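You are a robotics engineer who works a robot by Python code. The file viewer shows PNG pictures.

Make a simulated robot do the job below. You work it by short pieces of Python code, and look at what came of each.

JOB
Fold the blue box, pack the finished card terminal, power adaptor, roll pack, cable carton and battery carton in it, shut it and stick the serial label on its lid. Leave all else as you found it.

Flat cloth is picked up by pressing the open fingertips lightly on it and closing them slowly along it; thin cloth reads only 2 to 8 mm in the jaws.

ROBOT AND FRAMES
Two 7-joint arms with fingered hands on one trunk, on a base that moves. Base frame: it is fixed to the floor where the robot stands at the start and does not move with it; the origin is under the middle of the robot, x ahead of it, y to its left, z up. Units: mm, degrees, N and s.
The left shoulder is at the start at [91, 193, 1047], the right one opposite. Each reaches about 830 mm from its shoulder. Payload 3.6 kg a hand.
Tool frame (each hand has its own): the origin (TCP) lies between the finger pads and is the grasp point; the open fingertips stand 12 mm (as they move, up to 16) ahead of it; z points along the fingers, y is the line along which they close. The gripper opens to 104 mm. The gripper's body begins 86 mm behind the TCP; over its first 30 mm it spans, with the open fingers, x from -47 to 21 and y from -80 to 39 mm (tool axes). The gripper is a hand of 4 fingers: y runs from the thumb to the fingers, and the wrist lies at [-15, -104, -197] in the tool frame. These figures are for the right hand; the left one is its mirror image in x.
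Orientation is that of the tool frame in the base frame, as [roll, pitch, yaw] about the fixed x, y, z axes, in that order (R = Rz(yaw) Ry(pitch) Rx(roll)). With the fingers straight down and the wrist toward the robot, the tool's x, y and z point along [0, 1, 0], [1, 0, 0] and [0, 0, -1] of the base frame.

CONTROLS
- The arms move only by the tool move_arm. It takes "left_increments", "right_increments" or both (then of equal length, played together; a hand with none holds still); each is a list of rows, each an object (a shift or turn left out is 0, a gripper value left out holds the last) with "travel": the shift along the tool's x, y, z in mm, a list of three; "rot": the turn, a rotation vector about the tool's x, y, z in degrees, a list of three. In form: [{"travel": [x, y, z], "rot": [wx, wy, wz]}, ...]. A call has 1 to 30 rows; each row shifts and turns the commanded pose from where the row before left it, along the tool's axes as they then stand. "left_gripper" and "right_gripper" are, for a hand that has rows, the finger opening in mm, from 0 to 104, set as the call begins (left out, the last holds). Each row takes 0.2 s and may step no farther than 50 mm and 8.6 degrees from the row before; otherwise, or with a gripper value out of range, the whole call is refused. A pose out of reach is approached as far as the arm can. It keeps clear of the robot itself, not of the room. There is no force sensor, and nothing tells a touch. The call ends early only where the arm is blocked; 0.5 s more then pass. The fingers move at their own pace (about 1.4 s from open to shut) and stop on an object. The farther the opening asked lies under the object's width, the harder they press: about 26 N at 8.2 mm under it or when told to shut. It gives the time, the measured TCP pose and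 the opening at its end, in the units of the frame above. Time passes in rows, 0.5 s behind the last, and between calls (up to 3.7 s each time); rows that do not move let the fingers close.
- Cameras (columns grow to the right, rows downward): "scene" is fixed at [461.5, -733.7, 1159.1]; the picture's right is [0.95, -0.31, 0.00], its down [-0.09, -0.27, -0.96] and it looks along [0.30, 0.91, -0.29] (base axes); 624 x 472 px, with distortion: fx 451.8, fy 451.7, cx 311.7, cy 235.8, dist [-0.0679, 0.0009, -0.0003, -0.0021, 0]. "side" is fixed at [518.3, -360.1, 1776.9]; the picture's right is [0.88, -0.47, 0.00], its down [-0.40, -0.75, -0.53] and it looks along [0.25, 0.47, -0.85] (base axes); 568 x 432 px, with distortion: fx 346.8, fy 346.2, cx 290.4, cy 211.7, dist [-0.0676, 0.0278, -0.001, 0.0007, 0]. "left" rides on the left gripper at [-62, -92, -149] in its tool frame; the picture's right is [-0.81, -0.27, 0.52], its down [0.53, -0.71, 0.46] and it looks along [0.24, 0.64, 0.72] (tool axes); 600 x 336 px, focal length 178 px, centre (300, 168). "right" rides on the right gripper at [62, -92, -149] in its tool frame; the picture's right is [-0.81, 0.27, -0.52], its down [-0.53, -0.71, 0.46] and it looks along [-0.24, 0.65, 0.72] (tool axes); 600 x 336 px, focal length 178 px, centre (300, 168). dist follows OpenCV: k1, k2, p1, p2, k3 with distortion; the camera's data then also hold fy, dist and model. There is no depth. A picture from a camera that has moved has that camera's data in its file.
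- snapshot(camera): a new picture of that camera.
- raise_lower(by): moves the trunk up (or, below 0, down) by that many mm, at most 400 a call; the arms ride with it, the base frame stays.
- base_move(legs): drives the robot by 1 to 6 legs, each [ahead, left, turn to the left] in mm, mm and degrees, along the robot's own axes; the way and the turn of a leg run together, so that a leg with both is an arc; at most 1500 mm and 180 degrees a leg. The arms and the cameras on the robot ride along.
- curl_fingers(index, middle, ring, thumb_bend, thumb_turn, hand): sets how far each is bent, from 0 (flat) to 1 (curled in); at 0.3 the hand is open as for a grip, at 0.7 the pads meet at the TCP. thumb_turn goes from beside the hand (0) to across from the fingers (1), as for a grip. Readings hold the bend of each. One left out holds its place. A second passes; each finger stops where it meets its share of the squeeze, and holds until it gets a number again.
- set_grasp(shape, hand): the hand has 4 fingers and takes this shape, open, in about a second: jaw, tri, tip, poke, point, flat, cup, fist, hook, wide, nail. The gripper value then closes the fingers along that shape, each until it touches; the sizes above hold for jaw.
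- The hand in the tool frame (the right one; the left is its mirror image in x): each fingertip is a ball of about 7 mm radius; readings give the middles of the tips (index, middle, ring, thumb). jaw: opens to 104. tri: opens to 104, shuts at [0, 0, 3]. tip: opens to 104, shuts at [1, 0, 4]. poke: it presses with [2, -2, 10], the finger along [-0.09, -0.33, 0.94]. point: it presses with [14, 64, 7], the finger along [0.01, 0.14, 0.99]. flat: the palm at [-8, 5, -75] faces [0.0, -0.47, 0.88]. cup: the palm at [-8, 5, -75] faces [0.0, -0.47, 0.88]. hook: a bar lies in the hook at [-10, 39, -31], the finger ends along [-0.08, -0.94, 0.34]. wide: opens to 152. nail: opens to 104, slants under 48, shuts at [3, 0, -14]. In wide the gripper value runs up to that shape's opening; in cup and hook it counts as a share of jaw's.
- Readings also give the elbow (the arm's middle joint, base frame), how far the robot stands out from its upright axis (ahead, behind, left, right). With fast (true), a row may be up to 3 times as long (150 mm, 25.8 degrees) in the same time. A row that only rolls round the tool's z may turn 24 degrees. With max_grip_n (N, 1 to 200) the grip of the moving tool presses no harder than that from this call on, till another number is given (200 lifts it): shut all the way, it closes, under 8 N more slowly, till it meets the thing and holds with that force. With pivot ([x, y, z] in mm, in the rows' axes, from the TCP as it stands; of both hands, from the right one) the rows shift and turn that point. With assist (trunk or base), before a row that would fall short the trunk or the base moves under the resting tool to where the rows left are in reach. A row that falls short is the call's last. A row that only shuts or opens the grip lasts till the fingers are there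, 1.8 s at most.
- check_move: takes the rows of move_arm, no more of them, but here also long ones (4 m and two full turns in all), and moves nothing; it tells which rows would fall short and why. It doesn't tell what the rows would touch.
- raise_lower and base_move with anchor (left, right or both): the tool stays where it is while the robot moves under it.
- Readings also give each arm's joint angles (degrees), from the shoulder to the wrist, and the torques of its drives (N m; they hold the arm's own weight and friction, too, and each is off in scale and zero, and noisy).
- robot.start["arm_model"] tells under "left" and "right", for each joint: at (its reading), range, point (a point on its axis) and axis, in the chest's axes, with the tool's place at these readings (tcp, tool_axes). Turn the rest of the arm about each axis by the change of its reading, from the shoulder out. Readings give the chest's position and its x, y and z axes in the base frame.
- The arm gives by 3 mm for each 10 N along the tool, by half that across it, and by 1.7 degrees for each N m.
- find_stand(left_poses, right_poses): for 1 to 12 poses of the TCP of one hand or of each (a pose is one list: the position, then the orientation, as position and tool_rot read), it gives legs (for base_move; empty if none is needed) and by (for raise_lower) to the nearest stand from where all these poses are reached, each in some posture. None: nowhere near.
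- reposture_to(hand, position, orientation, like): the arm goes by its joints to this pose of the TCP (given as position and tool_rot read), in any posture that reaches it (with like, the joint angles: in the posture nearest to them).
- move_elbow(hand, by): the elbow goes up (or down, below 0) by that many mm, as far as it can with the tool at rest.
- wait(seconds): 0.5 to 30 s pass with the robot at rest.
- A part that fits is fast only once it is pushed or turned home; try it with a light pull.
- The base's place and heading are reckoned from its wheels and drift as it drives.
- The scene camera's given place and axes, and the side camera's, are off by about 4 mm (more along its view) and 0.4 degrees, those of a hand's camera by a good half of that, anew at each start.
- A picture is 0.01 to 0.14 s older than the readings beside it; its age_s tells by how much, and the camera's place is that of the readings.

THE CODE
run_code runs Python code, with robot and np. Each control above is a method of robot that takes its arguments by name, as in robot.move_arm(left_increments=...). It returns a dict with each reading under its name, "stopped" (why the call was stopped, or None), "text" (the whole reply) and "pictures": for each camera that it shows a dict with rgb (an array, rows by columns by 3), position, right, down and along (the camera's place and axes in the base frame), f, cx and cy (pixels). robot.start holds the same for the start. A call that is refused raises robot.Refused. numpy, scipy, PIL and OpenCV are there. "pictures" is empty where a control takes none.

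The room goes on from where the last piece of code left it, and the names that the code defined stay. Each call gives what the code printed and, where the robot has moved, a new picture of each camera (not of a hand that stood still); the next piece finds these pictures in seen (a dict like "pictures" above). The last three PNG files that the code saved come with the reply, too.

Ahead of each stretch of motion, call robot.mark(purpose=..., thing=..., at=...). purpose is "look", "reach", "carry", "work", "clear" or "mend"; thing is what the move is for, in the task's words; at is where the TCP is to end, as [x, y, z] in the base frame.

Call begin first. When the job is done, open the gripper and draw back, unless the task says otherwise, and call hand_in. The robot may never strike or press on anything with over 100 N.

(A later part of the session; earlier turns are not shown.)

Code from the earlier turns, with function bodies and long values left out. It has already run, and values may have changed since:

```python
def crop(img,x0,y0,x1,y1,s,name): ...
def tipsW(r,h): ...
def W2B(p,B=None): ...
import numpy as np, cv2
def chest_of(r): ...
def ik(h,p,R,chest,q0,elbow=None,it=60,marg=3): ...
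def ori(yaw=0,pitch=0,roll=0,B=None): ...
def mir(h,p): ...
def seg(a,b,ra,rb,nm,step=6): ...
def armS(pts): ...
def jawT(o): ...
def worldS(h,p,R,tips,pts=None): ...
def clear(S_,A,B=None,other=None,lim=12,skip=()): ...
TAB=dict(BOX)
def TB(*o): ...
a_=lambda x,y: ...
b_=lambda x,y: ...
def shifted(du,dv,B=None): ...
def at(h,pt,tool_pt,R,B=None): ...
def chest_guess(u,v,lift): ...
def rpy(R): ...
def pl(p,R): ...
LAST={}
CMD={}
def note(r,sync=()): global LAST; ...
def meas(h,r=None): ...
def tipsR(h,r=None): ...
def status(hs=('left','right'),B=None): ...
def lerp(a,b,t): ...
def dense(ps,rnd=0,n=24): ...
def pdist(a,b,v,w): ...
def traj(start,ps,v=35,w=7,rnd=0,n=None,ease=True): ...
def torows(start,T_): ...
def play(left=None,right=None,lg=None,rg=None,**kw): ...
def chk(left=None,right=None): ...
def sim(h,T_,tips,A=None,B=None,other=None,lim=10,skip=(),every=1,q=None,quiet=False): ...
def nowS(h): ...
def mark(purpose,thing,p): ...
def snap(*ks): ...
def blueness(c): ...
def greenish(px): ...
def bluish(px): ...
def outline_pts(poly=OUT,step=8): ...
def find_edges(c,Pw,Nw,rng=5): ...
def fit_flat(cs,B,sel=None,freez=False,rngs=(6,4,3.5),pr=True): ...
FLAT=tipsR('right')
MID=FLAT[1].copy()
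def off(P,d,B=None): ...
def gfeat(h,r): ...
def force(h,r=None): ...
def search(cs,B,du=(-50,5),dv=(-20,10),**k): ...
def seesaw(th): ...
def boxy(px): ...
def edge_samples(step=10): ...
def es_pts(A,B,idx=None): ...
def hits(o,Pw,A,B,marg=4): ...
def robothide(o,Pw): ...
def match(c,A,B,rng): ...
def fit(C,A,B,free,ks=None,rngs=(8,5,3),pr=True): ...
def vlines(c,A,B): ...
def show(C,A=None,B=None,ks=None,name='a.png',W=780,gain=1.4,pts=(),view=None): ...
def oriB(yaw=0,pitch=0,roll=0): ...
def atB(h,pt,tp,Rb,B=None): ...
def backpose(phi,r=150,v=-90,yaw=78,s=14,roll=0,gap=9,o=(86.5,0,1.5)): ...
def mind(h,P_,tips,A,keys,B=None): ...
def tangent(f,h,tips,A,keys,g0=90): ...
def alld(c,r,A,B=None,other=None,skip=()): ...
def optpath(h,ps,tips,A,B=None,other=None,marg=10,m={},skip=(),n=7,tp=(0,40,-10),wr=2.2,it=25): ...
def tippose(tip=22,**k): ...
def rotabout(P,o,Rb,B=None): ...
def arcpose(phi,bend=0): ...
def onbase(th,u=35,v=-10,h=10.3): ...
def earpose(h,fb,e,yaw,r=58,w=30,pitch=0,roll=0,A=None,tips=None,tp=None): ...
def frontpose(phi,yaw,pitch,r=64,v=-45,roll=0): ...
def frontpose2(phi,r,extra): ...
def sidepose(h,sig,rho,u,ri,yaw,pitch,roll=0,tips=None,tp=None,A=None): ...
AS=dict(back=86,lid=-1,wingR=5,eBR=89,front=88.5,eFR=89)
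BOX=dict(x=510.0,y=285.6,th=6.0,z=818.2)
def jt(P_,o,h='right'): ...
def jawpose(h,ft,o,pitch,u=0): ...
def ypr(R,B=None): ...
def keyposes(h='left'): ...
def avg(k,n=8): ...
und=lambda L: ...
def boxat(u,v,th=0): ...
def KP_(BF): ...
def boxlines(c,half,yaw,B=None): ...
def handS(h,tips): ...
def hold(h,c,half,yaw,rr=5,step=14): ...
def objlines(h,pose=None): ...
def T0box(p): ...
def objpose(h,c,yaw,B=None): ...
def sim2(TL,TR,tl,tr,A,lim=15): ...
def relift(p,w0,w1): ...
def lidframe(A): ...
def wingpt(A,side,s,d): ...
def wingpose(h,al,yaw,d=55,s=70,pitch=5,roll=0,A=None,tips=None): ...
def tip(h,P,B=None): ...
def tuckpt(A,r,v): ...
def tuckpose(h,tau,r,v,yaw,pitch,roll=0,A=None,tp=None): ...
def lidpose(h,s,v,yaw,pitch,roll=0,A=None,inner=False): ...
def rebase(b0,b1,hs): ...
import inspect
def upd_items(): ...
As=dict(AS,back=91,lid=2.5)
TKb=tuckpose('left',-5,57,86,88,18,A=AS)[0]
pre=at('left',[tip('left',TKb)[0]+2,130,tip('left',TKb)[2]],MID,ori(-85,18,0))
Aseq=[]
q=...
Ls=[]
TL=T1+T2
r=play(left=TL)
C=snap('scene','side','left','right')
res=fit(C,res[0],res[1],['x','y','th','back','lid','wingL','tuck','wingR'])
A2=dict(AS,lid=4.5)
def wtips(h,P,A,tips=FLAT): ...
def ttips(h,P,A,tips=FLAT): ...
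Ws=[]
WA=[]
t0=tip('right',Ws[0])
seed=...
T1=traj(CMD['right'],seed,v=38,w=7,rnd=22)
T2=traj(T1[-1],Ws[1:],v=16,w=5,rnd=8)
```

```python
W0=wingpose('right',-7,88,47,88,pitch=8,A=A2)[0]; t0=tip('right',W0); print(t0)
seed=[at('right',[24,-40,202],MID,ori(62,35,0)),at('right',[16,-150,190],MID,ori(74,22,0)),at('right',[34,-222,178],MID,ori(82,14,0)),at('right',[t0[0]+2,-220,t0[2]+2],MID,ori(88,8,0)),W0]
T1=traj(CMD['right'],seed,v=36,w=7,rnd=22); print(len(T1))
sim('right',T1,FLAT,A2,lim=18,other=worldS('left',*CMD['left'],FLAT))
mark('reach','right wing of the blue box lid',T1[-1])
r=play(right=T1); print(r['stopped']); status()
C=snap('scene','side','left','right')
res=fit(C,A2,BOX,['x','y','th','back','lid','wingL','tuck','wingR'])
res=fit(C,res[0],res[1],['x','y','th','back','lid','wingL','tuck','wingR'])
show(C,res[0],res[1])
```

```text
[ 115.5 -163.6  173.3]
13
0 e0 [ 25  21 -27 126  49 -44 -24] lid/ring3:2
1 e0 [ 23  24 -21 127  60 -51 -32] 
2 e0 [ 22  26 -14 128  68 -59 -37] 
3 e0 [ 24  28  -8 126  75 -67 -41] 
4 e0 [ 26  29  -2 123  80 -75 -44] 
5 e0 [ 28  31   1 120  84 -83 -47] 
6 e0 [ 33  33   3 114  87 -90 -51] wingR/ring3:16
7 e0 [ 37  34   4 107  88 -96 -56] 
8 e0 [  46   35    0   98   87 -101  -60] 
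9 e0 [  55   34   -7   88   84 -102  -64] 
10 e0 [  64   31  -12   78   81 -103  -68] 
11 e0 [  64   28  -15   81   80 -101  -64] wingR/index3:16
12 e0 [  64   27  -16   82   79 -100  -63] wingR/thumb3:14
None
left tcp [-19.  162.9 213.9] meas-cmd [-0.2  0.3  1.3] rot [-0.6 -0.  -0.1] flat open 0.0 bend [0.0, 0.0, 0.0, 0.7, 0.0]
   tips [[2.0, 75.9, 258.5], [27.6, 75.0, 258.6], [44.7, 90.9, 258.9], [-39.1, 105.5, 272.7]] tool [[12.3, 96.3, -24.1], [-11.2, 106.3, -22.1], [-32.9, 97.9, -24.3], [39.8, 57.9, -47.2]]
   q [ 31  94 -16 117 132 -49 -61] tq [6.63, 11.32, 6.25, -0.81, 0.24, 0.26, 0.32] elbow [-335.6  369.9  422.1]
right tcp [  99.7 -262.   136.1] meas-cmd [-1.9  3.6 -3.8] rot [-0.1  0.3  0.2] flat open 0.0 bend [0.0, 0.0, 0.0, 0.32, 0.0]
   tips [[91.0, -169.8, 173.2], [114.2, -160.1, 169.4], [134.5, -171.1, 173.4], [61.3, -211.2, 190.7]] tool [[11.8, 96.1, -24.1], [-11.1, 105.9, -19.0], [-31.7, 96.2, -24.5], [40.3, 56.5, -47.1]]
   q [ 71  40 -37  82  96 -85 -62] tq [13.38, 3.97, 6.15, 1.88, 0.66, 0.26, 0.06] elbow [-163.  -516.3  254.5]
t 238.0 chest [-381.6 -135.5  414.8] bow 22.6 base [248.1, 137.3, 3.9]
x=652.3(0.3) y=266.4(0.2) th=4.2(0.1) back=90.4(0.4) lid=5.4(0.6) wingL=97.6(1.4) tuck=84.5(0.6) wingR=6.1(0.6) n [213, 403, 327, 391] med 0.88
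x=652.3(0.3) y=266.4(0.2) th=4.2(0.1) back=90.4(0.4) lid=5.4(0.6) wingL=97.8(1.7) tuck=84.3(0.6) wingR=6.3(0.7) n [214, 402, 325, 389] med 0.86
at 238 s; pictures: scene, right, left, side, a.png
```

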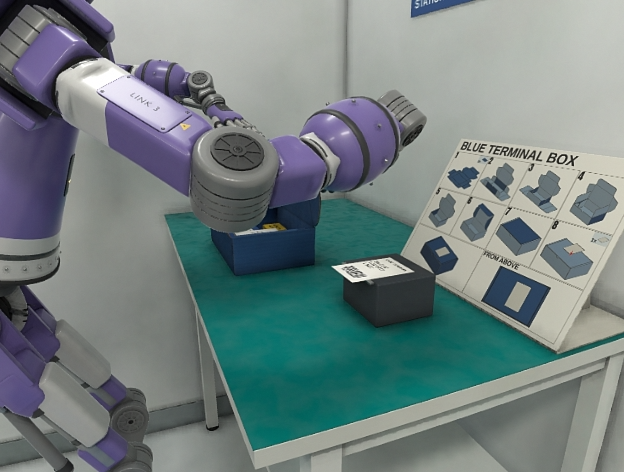

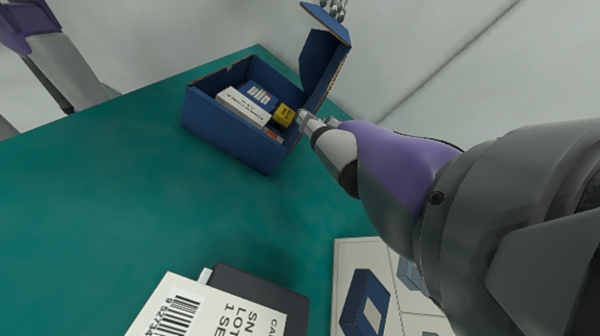

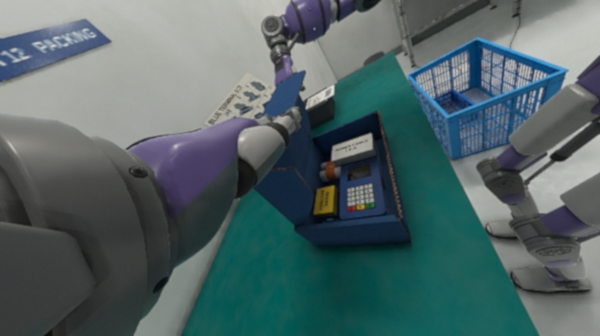

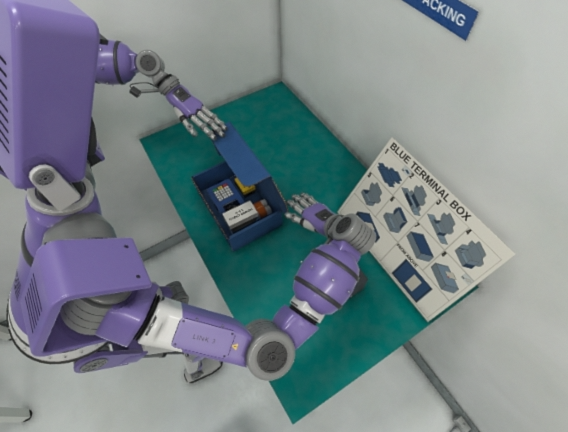

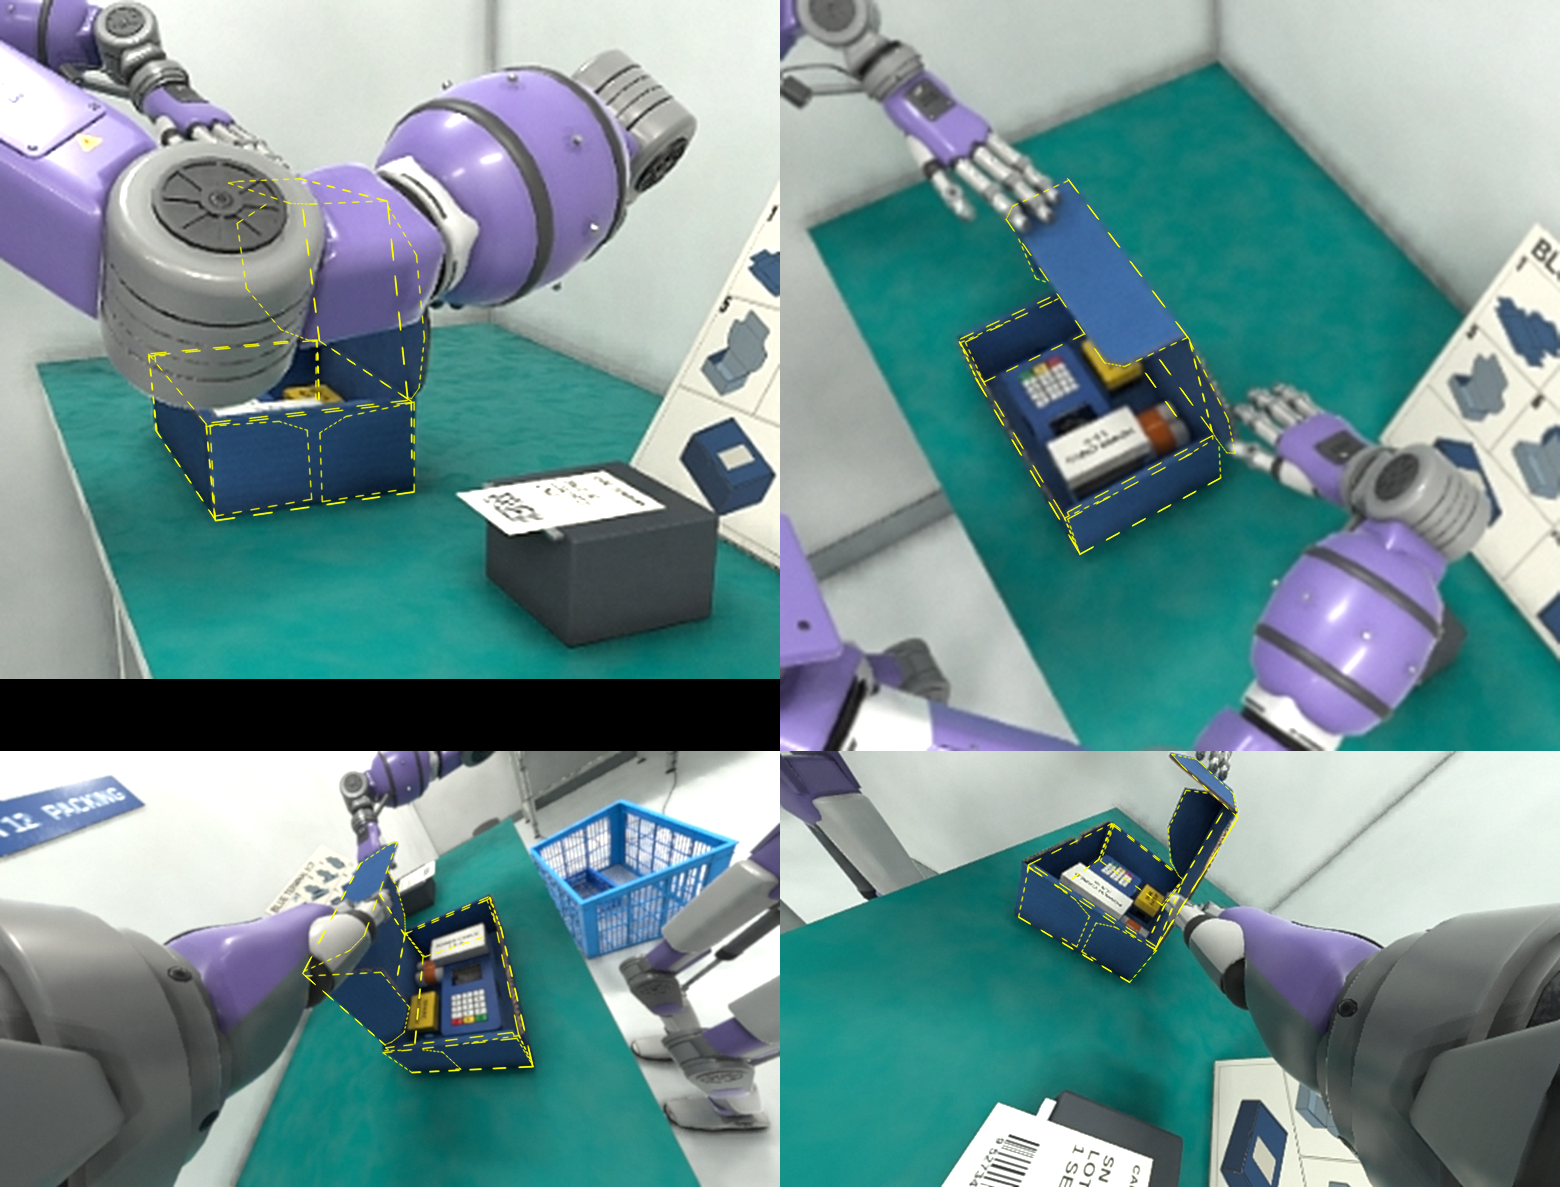

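```python
CLAB1=C
BOX.update({k:float(res[1][k]) for k in('x','y','th')}); upd_items()
AS.update(back=90.6,lid=5.2,wingL=100,tuck=84.5,wingR=6)
A2=dict(AS,lid=6)
Ws=[]
for al,yaw,d_,s_ in[(8,88,46,90),(32,86,42,90),(55,83,41,90),(76,80,45,91),(96,78,52,92)]:
    P,Aw,dd=wingpose('right',al,yaw,d_,s_,pitch=8,A=A2); Ws.append(P)
T2=traj(CMD['right'],Ws,v=15,w=5,rnd=8); print(len(T2))
mark('work','right wing of the blue box lid',T2[-1])
r=play(right=T2); print(r['stopped']); status()
C=snap('scene','side','left','right')
res=fit(C,dict(A2,wingR=95),BOX,['x','y','th','back','lid','wingL','tuck','wingR'])
res=fit(C,res[0],res[1],['x','y','th','back','lid','wingL','tuck','wingR'])
show(C,res[0],res[1])
```

```text
10
None
left tcp [-22.2 162.4 213.7] meas-cmd [-0.2  0.   1.1] rot [-0.6 -0.  -0.1] flat open 0.0 bend [0.0, 0.0, 0.0, 0.7, 0.0]
   tips [[-0.3, 75.6, 258.3], [26.1, 74.6, 256.2], [42.2, 91.0, 258.7], [-41.6, 104.7, 272.5]] tool [[12.3, 96.3, -24.1], [-11.8, 106.3, -19.8], [-32.9, 97.9, -24.3], [39.8, 57.9, -47.2]]
   q [ 31  94 -16 117 132 -49 -61] tq [5.88, 11.04, 7.2, -0.56, 0.13, 0.25, 0.36] elbow [-335.6  369.9  422.1]
right tcp [ -12.5 -219.9  132.2] meas-cmd [-3.9  2.5 -1.8] rot [0.1 0.5 0. ] flat open 96.0 bend [0.0, 0.0, 0.0, 0.32, 0.0]
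   tips [[-5.0, -127.9, 169.9], [17.8, -121.3, 165.4], [37.8, -136.7, 169.6], [-41.2, -163.3, 187.1]] tool [[12.0, 95.9, -24.5], [-8.9, 106.4, -18.7], [-31.7, 96.2, -24.5], [40.3, 56.5, -47.1]]
   q [ 53  53 -34 120  87 -68 -34] tq [8.6, 4.68, 6.2, 1.75, 0.77, 0.61, -0.02] elbow [-241.3 -567.2  244.7]
t 240.5 chest [-381.4 -135.8  414.6] bow 22.6 base [248.1, 137.3, 3.9]
x=651.6(0.2) y=266.8(0.2) th=4.2(0.1) back=87.7(0.4) lid=8.4(0.6) wingL=99.2(1.7) tuck=87.2(0.5) wingR=97.6(1.7) n [215, 325, 325, 350] med 0.80
x=651.6(0.2) y=266.8(0.2) th=4.2(0.1) back=87.7(0.4) lid=8.3(0.6) wingL=99.1(1.7) tuck=87.2(0.5) wingR=97.8(1.8) n [215, 324, 326, 352] med 0.80
at 240 s; pictures: scene, right, side, a.png
```

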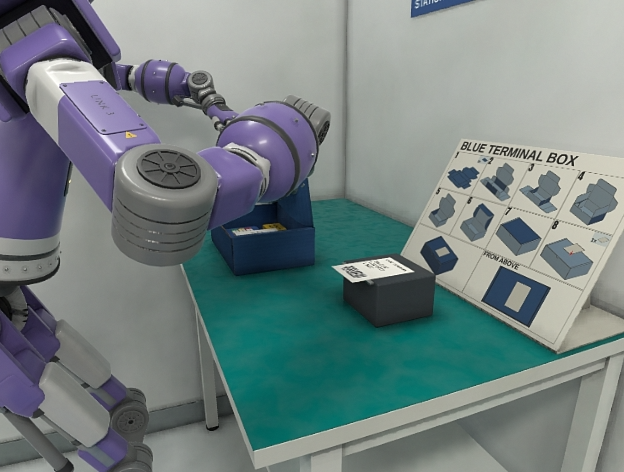

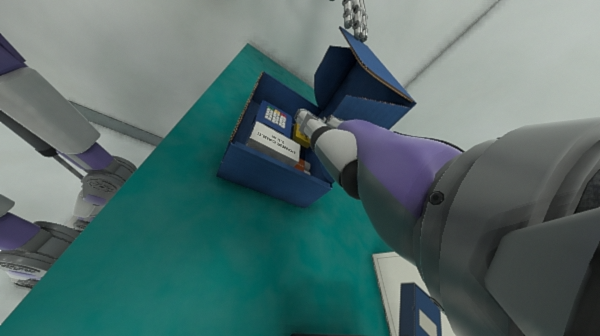

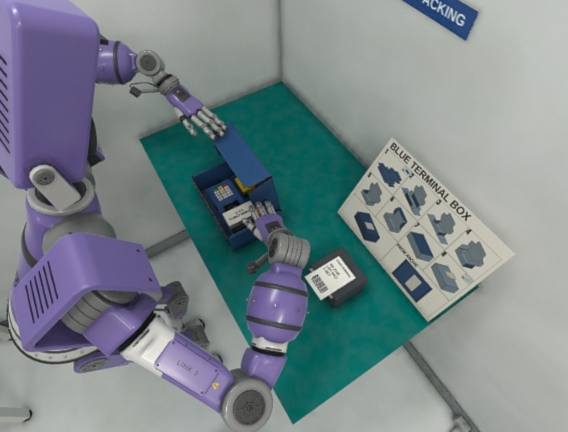

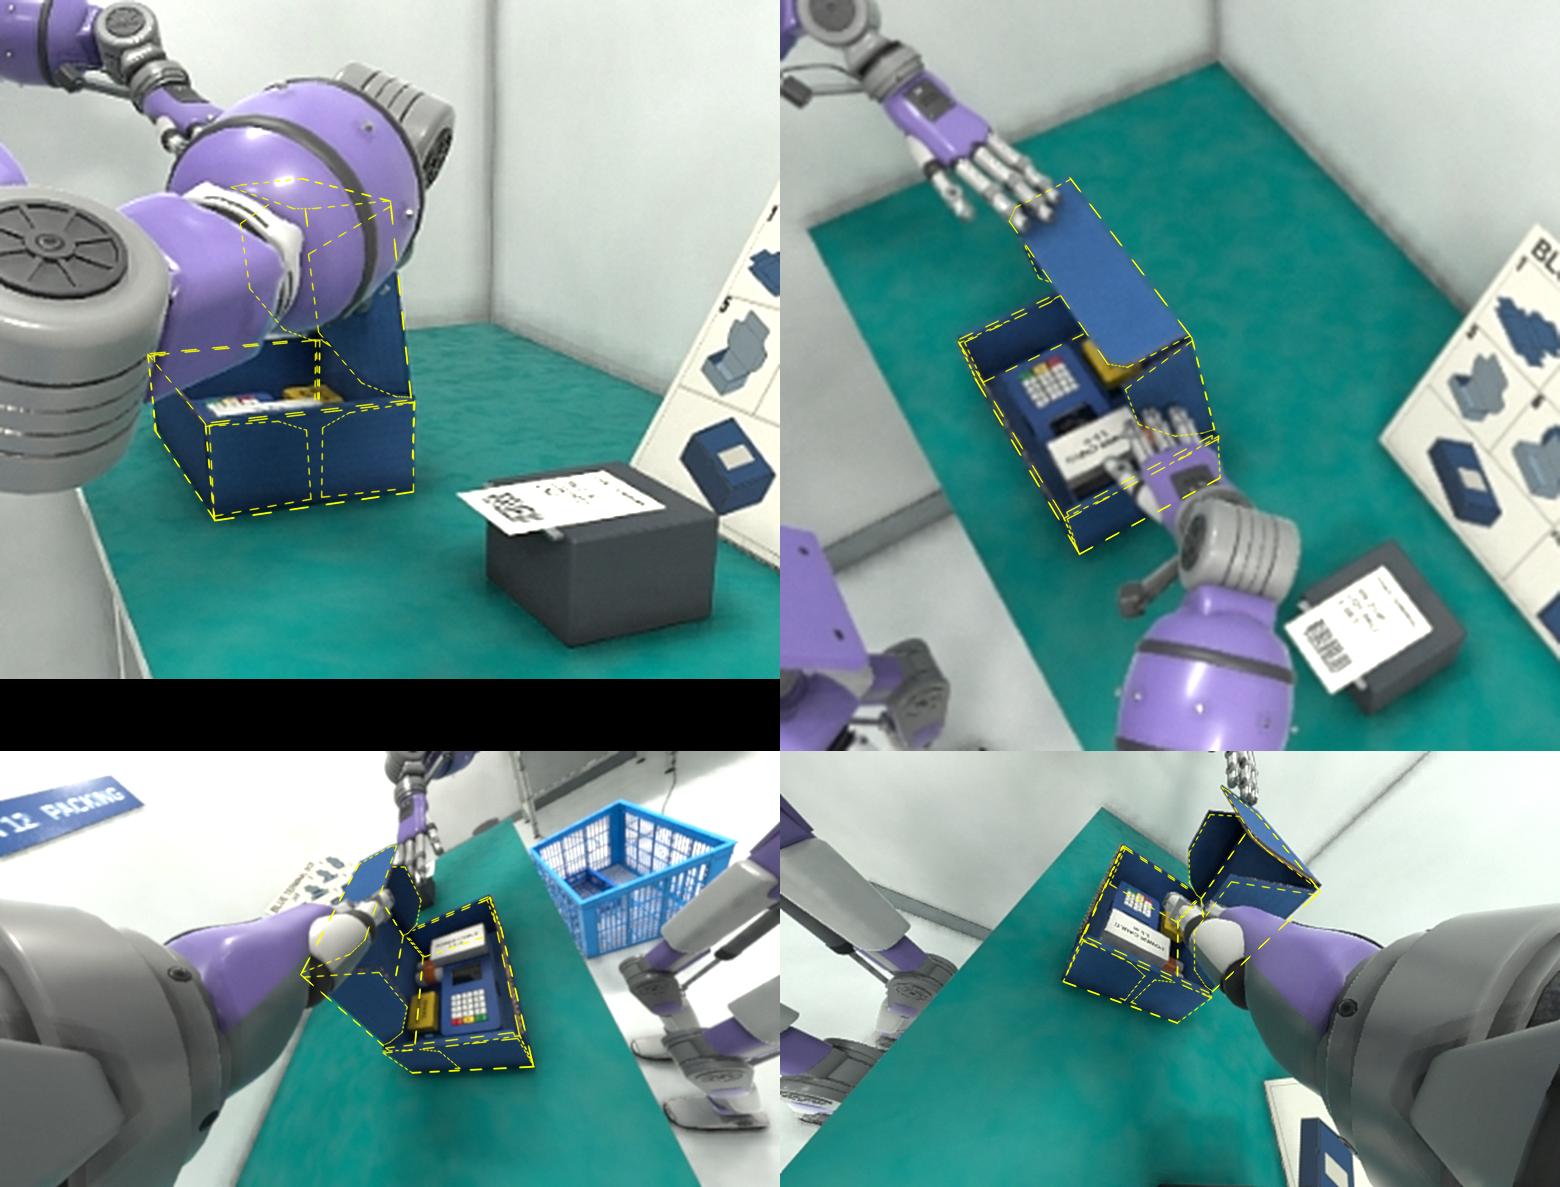

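```python
BOX.update({k:float(res[1][k]) for k in('x','y','th')}); upd_items()
AS.update(back=88.5,lid=7.5,wingL=100,tuck=87,wingR=97.5)
print(ttips('left',CMD['left'],AS), wtips('right',CMD['right'],AS))
am=robot.start['arm_model']['left']; print([j['range'] for j in (am['joints'] if 'joints' in am else [])] or am.keys())
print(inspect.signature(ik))
Ae=dict(AS,back=88,lid=71,tuck=100)
p,n=tuckpt(Ae,43,74)
ch=chest_of(LAST); q0=np.array(LAST['left_joint angles'],float)
out=[]
for yaw in(45,55,65,75,85):
  for pit in(-15,0,15,30):
    for rol in(-60,-45,-30,30,45,60):
        P=at('left',p+n*8.7,MID,ori(-yaw,pit,rol)); tt=ttips('left',P,Ae)
        if tt[2][2]<9 or tt[0][2]<9: continue
        q,e,pts=ik('left',P[0],P[1],ch,q0,ch[0]+ch[1]@[50,300,100],60)
        wr=W2B(P[0]+P[1]@mir('left',[-15,-104,-197]),TAB)
        print(yaw,pit,rol,'e%.0f'%e,np.round(q).astype(int),tt[:3],wr.round(),clear(worldS('left',P[0],P[1],FLAT),Ae,None,None,10))
```

```text
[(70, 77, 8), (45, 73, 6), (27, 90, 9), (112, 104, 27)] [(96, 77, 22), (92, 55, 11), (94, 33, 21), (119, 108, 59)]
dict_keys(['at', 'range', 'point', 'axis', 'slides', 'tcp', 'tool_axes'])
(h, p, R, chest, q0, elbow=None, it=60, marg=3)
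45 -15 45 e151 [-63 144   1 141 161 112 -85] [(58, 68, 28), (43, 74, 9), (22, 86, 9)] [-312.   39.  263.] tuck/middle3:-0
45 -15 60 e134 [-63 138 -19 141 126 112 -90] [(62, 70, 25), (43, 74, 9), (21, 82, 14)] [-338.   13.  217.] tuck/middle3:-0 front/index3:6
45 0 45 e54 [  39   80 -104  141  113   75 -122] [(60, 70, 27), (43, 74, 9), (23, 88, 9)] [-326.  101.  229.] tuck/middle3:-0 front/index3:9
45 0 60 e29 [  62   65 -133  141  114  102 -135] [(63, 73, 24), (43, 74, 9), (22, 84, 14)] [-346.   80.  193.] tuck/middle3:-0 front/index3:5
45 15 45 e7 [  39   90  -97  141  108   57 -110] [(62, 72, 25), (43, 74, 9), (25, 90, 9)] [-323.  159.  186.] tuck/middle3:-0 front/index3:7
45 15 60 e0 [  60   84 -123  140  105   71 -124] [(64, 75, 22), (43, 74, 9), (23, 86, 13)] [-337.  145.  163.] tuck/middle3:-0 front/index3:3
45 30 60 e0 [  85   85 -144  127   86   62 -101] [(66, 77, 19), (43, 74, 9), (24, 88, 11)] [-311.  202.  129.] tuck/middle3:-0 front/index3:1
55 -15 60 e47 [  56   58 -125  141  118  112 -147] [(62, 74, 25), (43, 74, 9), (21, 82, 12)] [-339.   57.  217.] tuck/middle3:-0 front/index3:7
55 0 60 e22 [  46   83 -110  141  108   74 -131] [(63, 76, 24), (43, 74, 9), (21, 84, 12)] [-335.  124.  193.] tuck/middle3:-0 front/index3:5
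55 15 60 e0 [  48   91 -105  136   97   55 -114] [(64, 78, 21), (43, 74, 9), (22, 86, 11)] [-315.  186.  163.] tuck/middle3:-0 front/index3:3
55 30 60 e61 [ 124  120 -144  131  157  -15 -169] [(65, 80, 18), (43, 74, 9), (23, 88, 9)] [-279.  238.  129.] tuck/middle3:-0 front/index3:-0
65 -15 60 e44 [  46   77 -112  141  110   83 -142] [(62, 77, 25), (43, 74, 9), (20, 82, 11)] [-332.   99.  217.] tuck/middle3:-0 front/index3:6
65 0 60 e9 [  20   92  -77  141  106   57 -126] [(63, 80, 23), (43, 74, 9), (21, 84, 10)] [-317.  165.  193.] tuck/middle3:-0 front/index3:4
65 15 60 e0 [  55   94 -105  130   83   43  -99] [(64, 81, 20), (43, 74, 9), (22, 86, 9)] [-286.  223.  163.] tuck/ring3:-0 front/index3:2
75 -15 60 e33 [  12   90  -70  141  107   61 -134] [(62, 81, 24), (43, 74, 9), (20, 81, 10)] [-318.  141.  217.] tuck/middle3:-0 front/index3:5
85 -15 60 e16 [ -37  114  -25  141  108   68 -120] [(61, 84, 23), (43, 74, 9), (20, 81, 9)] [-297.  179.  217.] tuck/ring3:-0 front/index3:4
at 240 s; pictures: none, as the robot has not moved
```

```python
def Aphi(phi,tau,back=86.5): return dict(AS,back=back,lid=phi+90-back,tuck=tau)
def Lpose(phi,tau,rm,v,yaw,pit,rol,back=86.5,pen=3):
    A=Aphi(phi,tau,back); p,n=tuckpt(A,rm,v); R=ori(-yaw,pit,rol)
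    f=lambda g:at('left',p+n*g,MID,R); g,dd=tangent(f,'left',FLAT,A,['tuck'],50)
    return f(g-pen),A
def Rwing(phi,yaw,back=86.5,s=93,d=55):
    A=Aphi(phi,90,back); p,n=wingpt(A,'R',s,d); return at('right',p+n*11,MID,ori(yaw,8,0))
Ls=[];Rs=[];AA=[]
for phi,tau,rm,v,yaw,pit,rol,bk,yr in[(15,88,49,62,68,12,6,88,79),(24,88,53,51,68,12,12,87.5,81),(33,89,57,40,68,12,17,87,83),(42,91,61,29,68,12,21,86.5,85)]:
    P,A=Lpose(phi,tau,rm,v,yaw,pit,rol,bk); Ls.append(P); Rs.append(Rwing(phi,yr,bk)); AA.append(A)
    print(phi,tip('left',P),ttips('left',P,A),'| R',tip('right',Rs[-1]))
TL=traj(CMD['left'],Ls,v=12,w=4,rnd=0); 
# right hand follows the same lid angle row by row
def resample(P0,Ps,fr):
    S=[P0]+Ps; out=[]
    for f in fr:
        i=min(int(f),len(Ps)-1); out.append(lerp(S[i],S[i+1],f-i))
    return out
N=11; x=np.arange(1,N+1)/N; fr=4*(0.55*x+0.45*(3*x**2-2*x**3))
TL=resample(CMD['left'],Ls,fr); TR=resample(CMD['right'],Rs,fr)
phis=np.interp(fr,range(5),[6,15,24,33,42]); taus=np.interp(fr,range(5),[87,88,88,89,91]); bks=np.interp(fr,range(5),[88.5,88,87.5,87,86.5])
Aseq=[Aphi(a,b,c) for a,b,c in zip(phis,taus,bks)]
sim2(TL,TR,FLAT,FLAT,Aseq,lim=20)
# also check the later end pose of the left hand
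Pe,Ae=Lpose(69,100,60,29,70,12,21); print(tip('left',Pe),ttips('left',Pe,Ae),clear(worldS('left',*Pe,FLAT),Ae,None,None,15))
chk(TL+traj(TL[-1],[Pe],v=20),TR)
```

```text
15 [ -3.2  62.  238.9] [(73, 66, 10), (49, 62, 6), (31, 78, 8), (114, 93, 33)] | R [  11.2 -124.7  157.3]
24 [-29.6  51.  221. ] [(77, 55, 12), (53, 51, 6), (35, 67, 7), (116, 81, 38)] | R [   1.1 -124.7  144.1]
33 [-52.2  40.  197.5] [(80, 44, 14), (57, 40, 6), (39, 56, 6), (116, 70, 44)] | R [  -6.9 -124.7  129.4]
42 [-71.   29.  170.9] [(83, 33, 19), (61, 29, 8), (42, 44, 6), (114, 59, 54)] | R [ -12.4 -124.7  113.5]
0 L e0 tuck/middle3:-3 | R e0 wingR/middle3:2
1 L e0 tuck/middle3:-3 | R e0 wingR/middle3:2
2 L e0 tuck/middle3:-3 | R e0 wingR/middle3:2
3 L e0 tuck/middle3:-4 | R e0 wingR/middle3:2
4 L e0 tuck/middle3:-3 | R e0 wingR/middle3:2
5 L e0 tuck/middle3:-3 | R e0 wingR/middle3:2
6 L e0 tuck/middle3:-4 | R e0 wingR/middle3:2
7 L e0 tuck/ring3:-3 | R e0 wingR/middle3:2
8 L e4 tuck/ring3:-4 | R e0 wingR/middle3:2
9 L e7 tuck/ring3:-3 | R e0 wingR/middle3:2
10 L e10 tuck/ring3:-3 | R e0 wingR/middle3:2
[-95.4  29.   86.8] [(71, 34, 41), (60, 29, 19), (46, 44, 6), (76, 62, 86)] tuck/ring3:-3 front/middle3:-1
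left check: every row is in reach
left fingertips at the last pose, as now bent (base frame): [[529.0, 292.0, 899.0], [555.0, 292.0, 905.0], [568.0, 308.0, 915.0], [483.0, 319.0, 902.0]]
right check: every row is in reach
right fingertips at the last pose, as now bent (base frame): [[623.0, 134.0, 934.0], [645.0, 144.0, 930.0], [667.0, 134.0, 934.0], [595.0, 92.0, 951.0]]
at 240 s; pictures: scene, side
```

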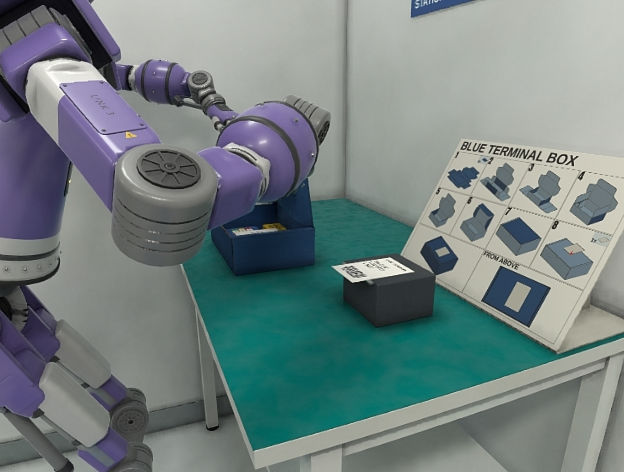

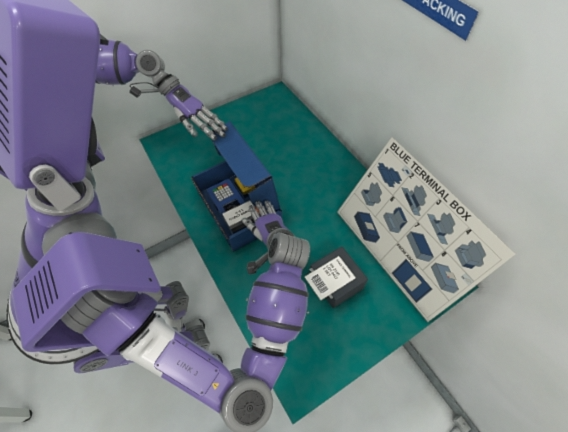

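```python
Ls=[];Rs=[]
for phi,tau,rm,v,yaw,pit,rol,bk,yr in[(15,88,49,64,70,13,6,88,79),(24,88,53,54,72,14,11,87.5,81),(33,89,58,44,74,15,15,87,83),(42,91,62,34,76,16,18,86.5,85)]:
    P,A=Lpose(phi,tau,rm,v,yaw,pit,rol,bk); Ls.append(P); Rs.append(Rwing(phi,yr,bk))
    print(phi,tip('left',P),ttips('left',P,A))
TL=resample(CMD['left'],Ls,fr); TR=resample(CMD['right'],Rs,fr)
sim2(TL,TR,FLAT,FLAT,Aseq,lim=0)
mark('work','lid of the blue box',TL[-1])
r=play(left=TL,right=TR); print(r['stopped']); status()
C=snap('scene','side','left','right')
res=fit(C,Aphi(42,91),BOX,['x','y','th','back','lid','tuck'])
res=fit(C,res[0],res[1],['x','y','th','back','lid','tuck','wingL','wingR'])
show(C,res[0],res[1])
```

```text
15 [ -3.2  64.  238.9] [(73, 69, 10), (49, 64, 6), (31, 80, 7), (113, 97, 32)]
24 [-29.6  54.  221. ] [(77, 60, 11), (53, 54, 6), (34, 69, 6), (114, 90, 36)]
33 [-54.1  44.  198.7] [(81, 51, 16), (58, 44, 8), (39, 58, 6), (114, 82, 43)]
42 [-73.8  34.  172.4] [(83, 42, 22), (62, 34, 11), (43, 48, 6), (111, 75, 53)]
0 L e0 tuck/middle3:-3 | R e0 
1 L e0 tuck/middle3:-3 | R e0 
2 L e0 tuck/middle3:-3 | R e0 
3 L e0 tuck/middle3:-4 | R e0 
4 L e0 tuck/middle3:-3 | R e0 
5 L e0 tuck/ring3:-3 | R e0 
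6 L e0 tuck/ring3:-4 | R e0 
7 L e0 tuck/ring3:-3 | R e0 
8 L e0 tuck/ring3:-4 | R e0 
9 L e0 tuck/ring3:-3 | R e0 
10 L e0 tuck/ring3:-3 | R e0 
None
left tcp [-94.9 130.9 125.2] meas-cmd [-2.4  1.8  1. ] rot [-0.9  0.2  0.2] flat open 0.0 bend [0.0, 0.0, 0.0, 0.7, 0.0]
   tips [[-99.9, 41.6, 170.1], [-75.3, 36.1, 174.8], [-59.3, 49.7, 185.4], [-139.3, 76.3, 172.3]] tool [[12.3, 96.3, -24.1], [-10.5, 106.6, -18.5], [-31.7, 99.1, -25.4], [39.8, 57.9, -47.2]]
   q [  52  102  -66  133  152  -20 -116] tq [3.93, 7.97, 5.18, 1.04, 0.46, 0.22, 0.42] elbow [-370.7  370.   447.8]
right tcp [ -33.5 -223.7   77.8] meas-cmd [-1.9  2.2 -2.3] rot [ 0.2  0.2 -0. ] flat open 96.0 bend [0.0, 0.01, 0.0, 0.32, 0.0]
   tips [[-37.4, -131.6, 115.8], [-13.1, -124.1, 110.2], [6.2, -135.1, 115.7], [-69.2, -171.2, 132.6]] tool [[12.0, 95.9, -24.5], [-11.5, 104.6, -17.7], [-31.7, 96.2, -24.5], [40.3, 56.5, -47.1]]
   q [ 46  53 -37 116  89 -65 -47] tq [8.85, 4.6, 6.16, 2.98, 0.66, 0.51, 0.02] elbow [-261.7 -567.9  229.1]
t 243.2 chest [-381.6 -135.4  414.6] bow 22.6 base [248.1, 137.3, 3.9]
x=651.0(0.3) y=266.6(0.2) th=3.4(0.1) back=89.6(0.5) lid=38.9(0.6) tuck=92.8(1.2) n [141, 299, 243, 284] med 0.87
x=651.1(0.3) y=266.6(0.2) th=3.5(0.1) back=89.8(0.4) lid=38.7(0.5) tuck=92.9(1.2) wingL=100.9(2.1) wingR=102.9(1.4) n [141, 299, 241, 284] med 0.87
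at 243 s; pictures: scene, right, left, side, a.png
```

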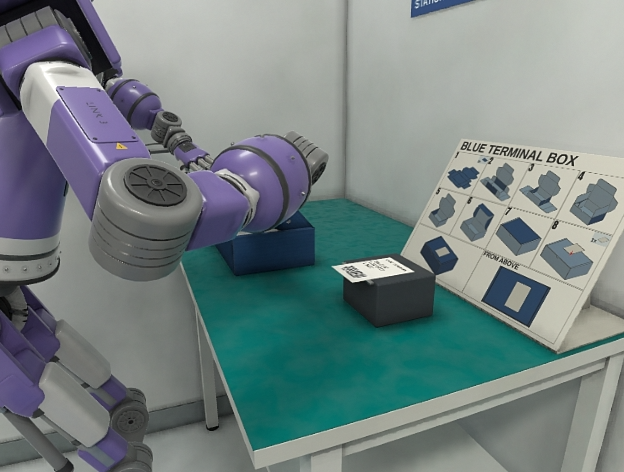

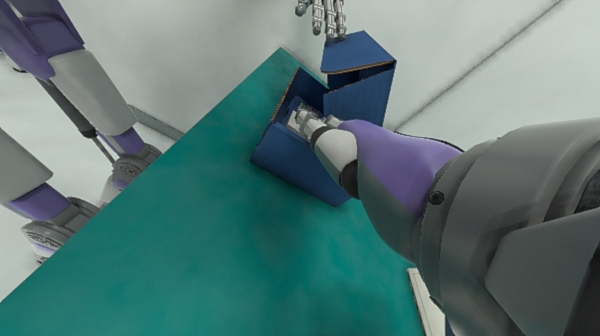

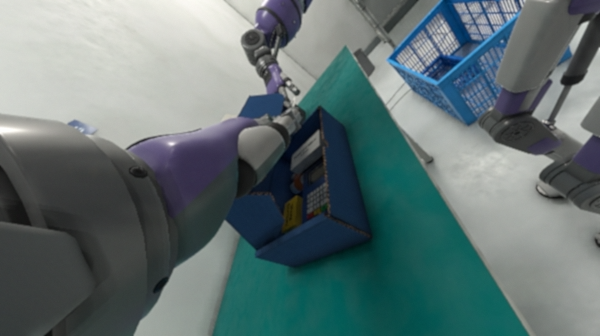

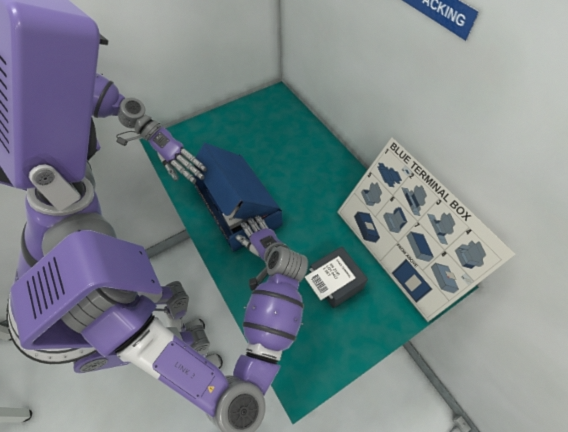

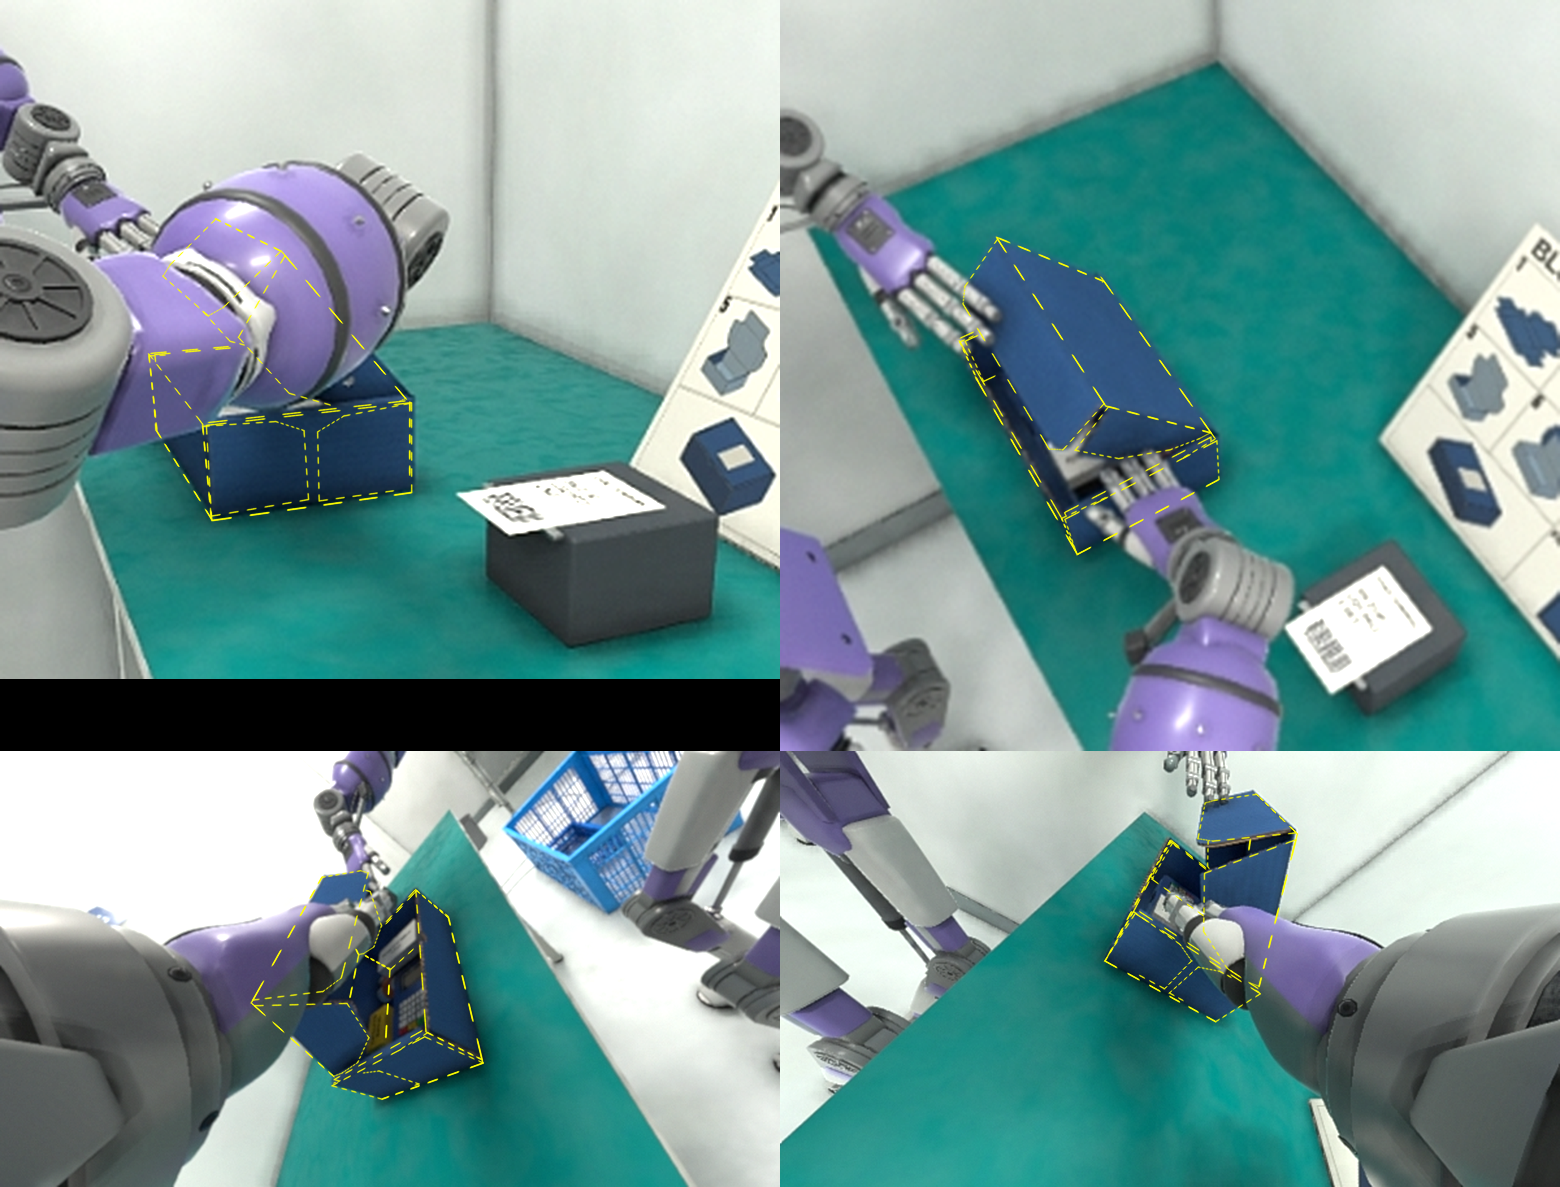

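```python
BOX.update({k:float(res[1][k]) for k in('x','y','th')}); upd_items()
AS.update(back=89.7,lid=38.8,tuck=92.8,wingL=100,wingR=100)
def mtips(h,A):
    o,es,en=lidframe(A); t=np.radians(A['tuck']); et=es*np.cos(t)+en*np.sin(t); nn=es*np.sin(t)-en*np.cos(t)
    return [(round(float((q:=W2B(np.array(x))-o-es*168)@et),1),round(float(q[1]),1),round(float(q@nn),1)) for x in tipsW(LAST,h)]
print('meas',mtips('left',AS)); print('cmd',ttips('left',CMD['left'],AS))
c=C['left']; crop(c['rgb'],215,90,385,280,5,'/tmp/c1.png')
c=C['right']; crop(c['rgb'],240,10,410,220,5,'/tmp/c3.png')
c=C['scene']; crop(c['rgb'],205,195,330,285,8,'/tmp/c2.png')
```

```text
meas [(90.3, 40.5, 21.7), (68.7, 35.3, 8.9), (49.9, 49.1, 6.4), (118.9, 74.7, 49.6)]
cmd [(91, 41, 16), (69, 33, 6), (50, 47, 2), (120, 73, 47)]
at 243 s; pictures: c1.png, c3.png, c2.png
```

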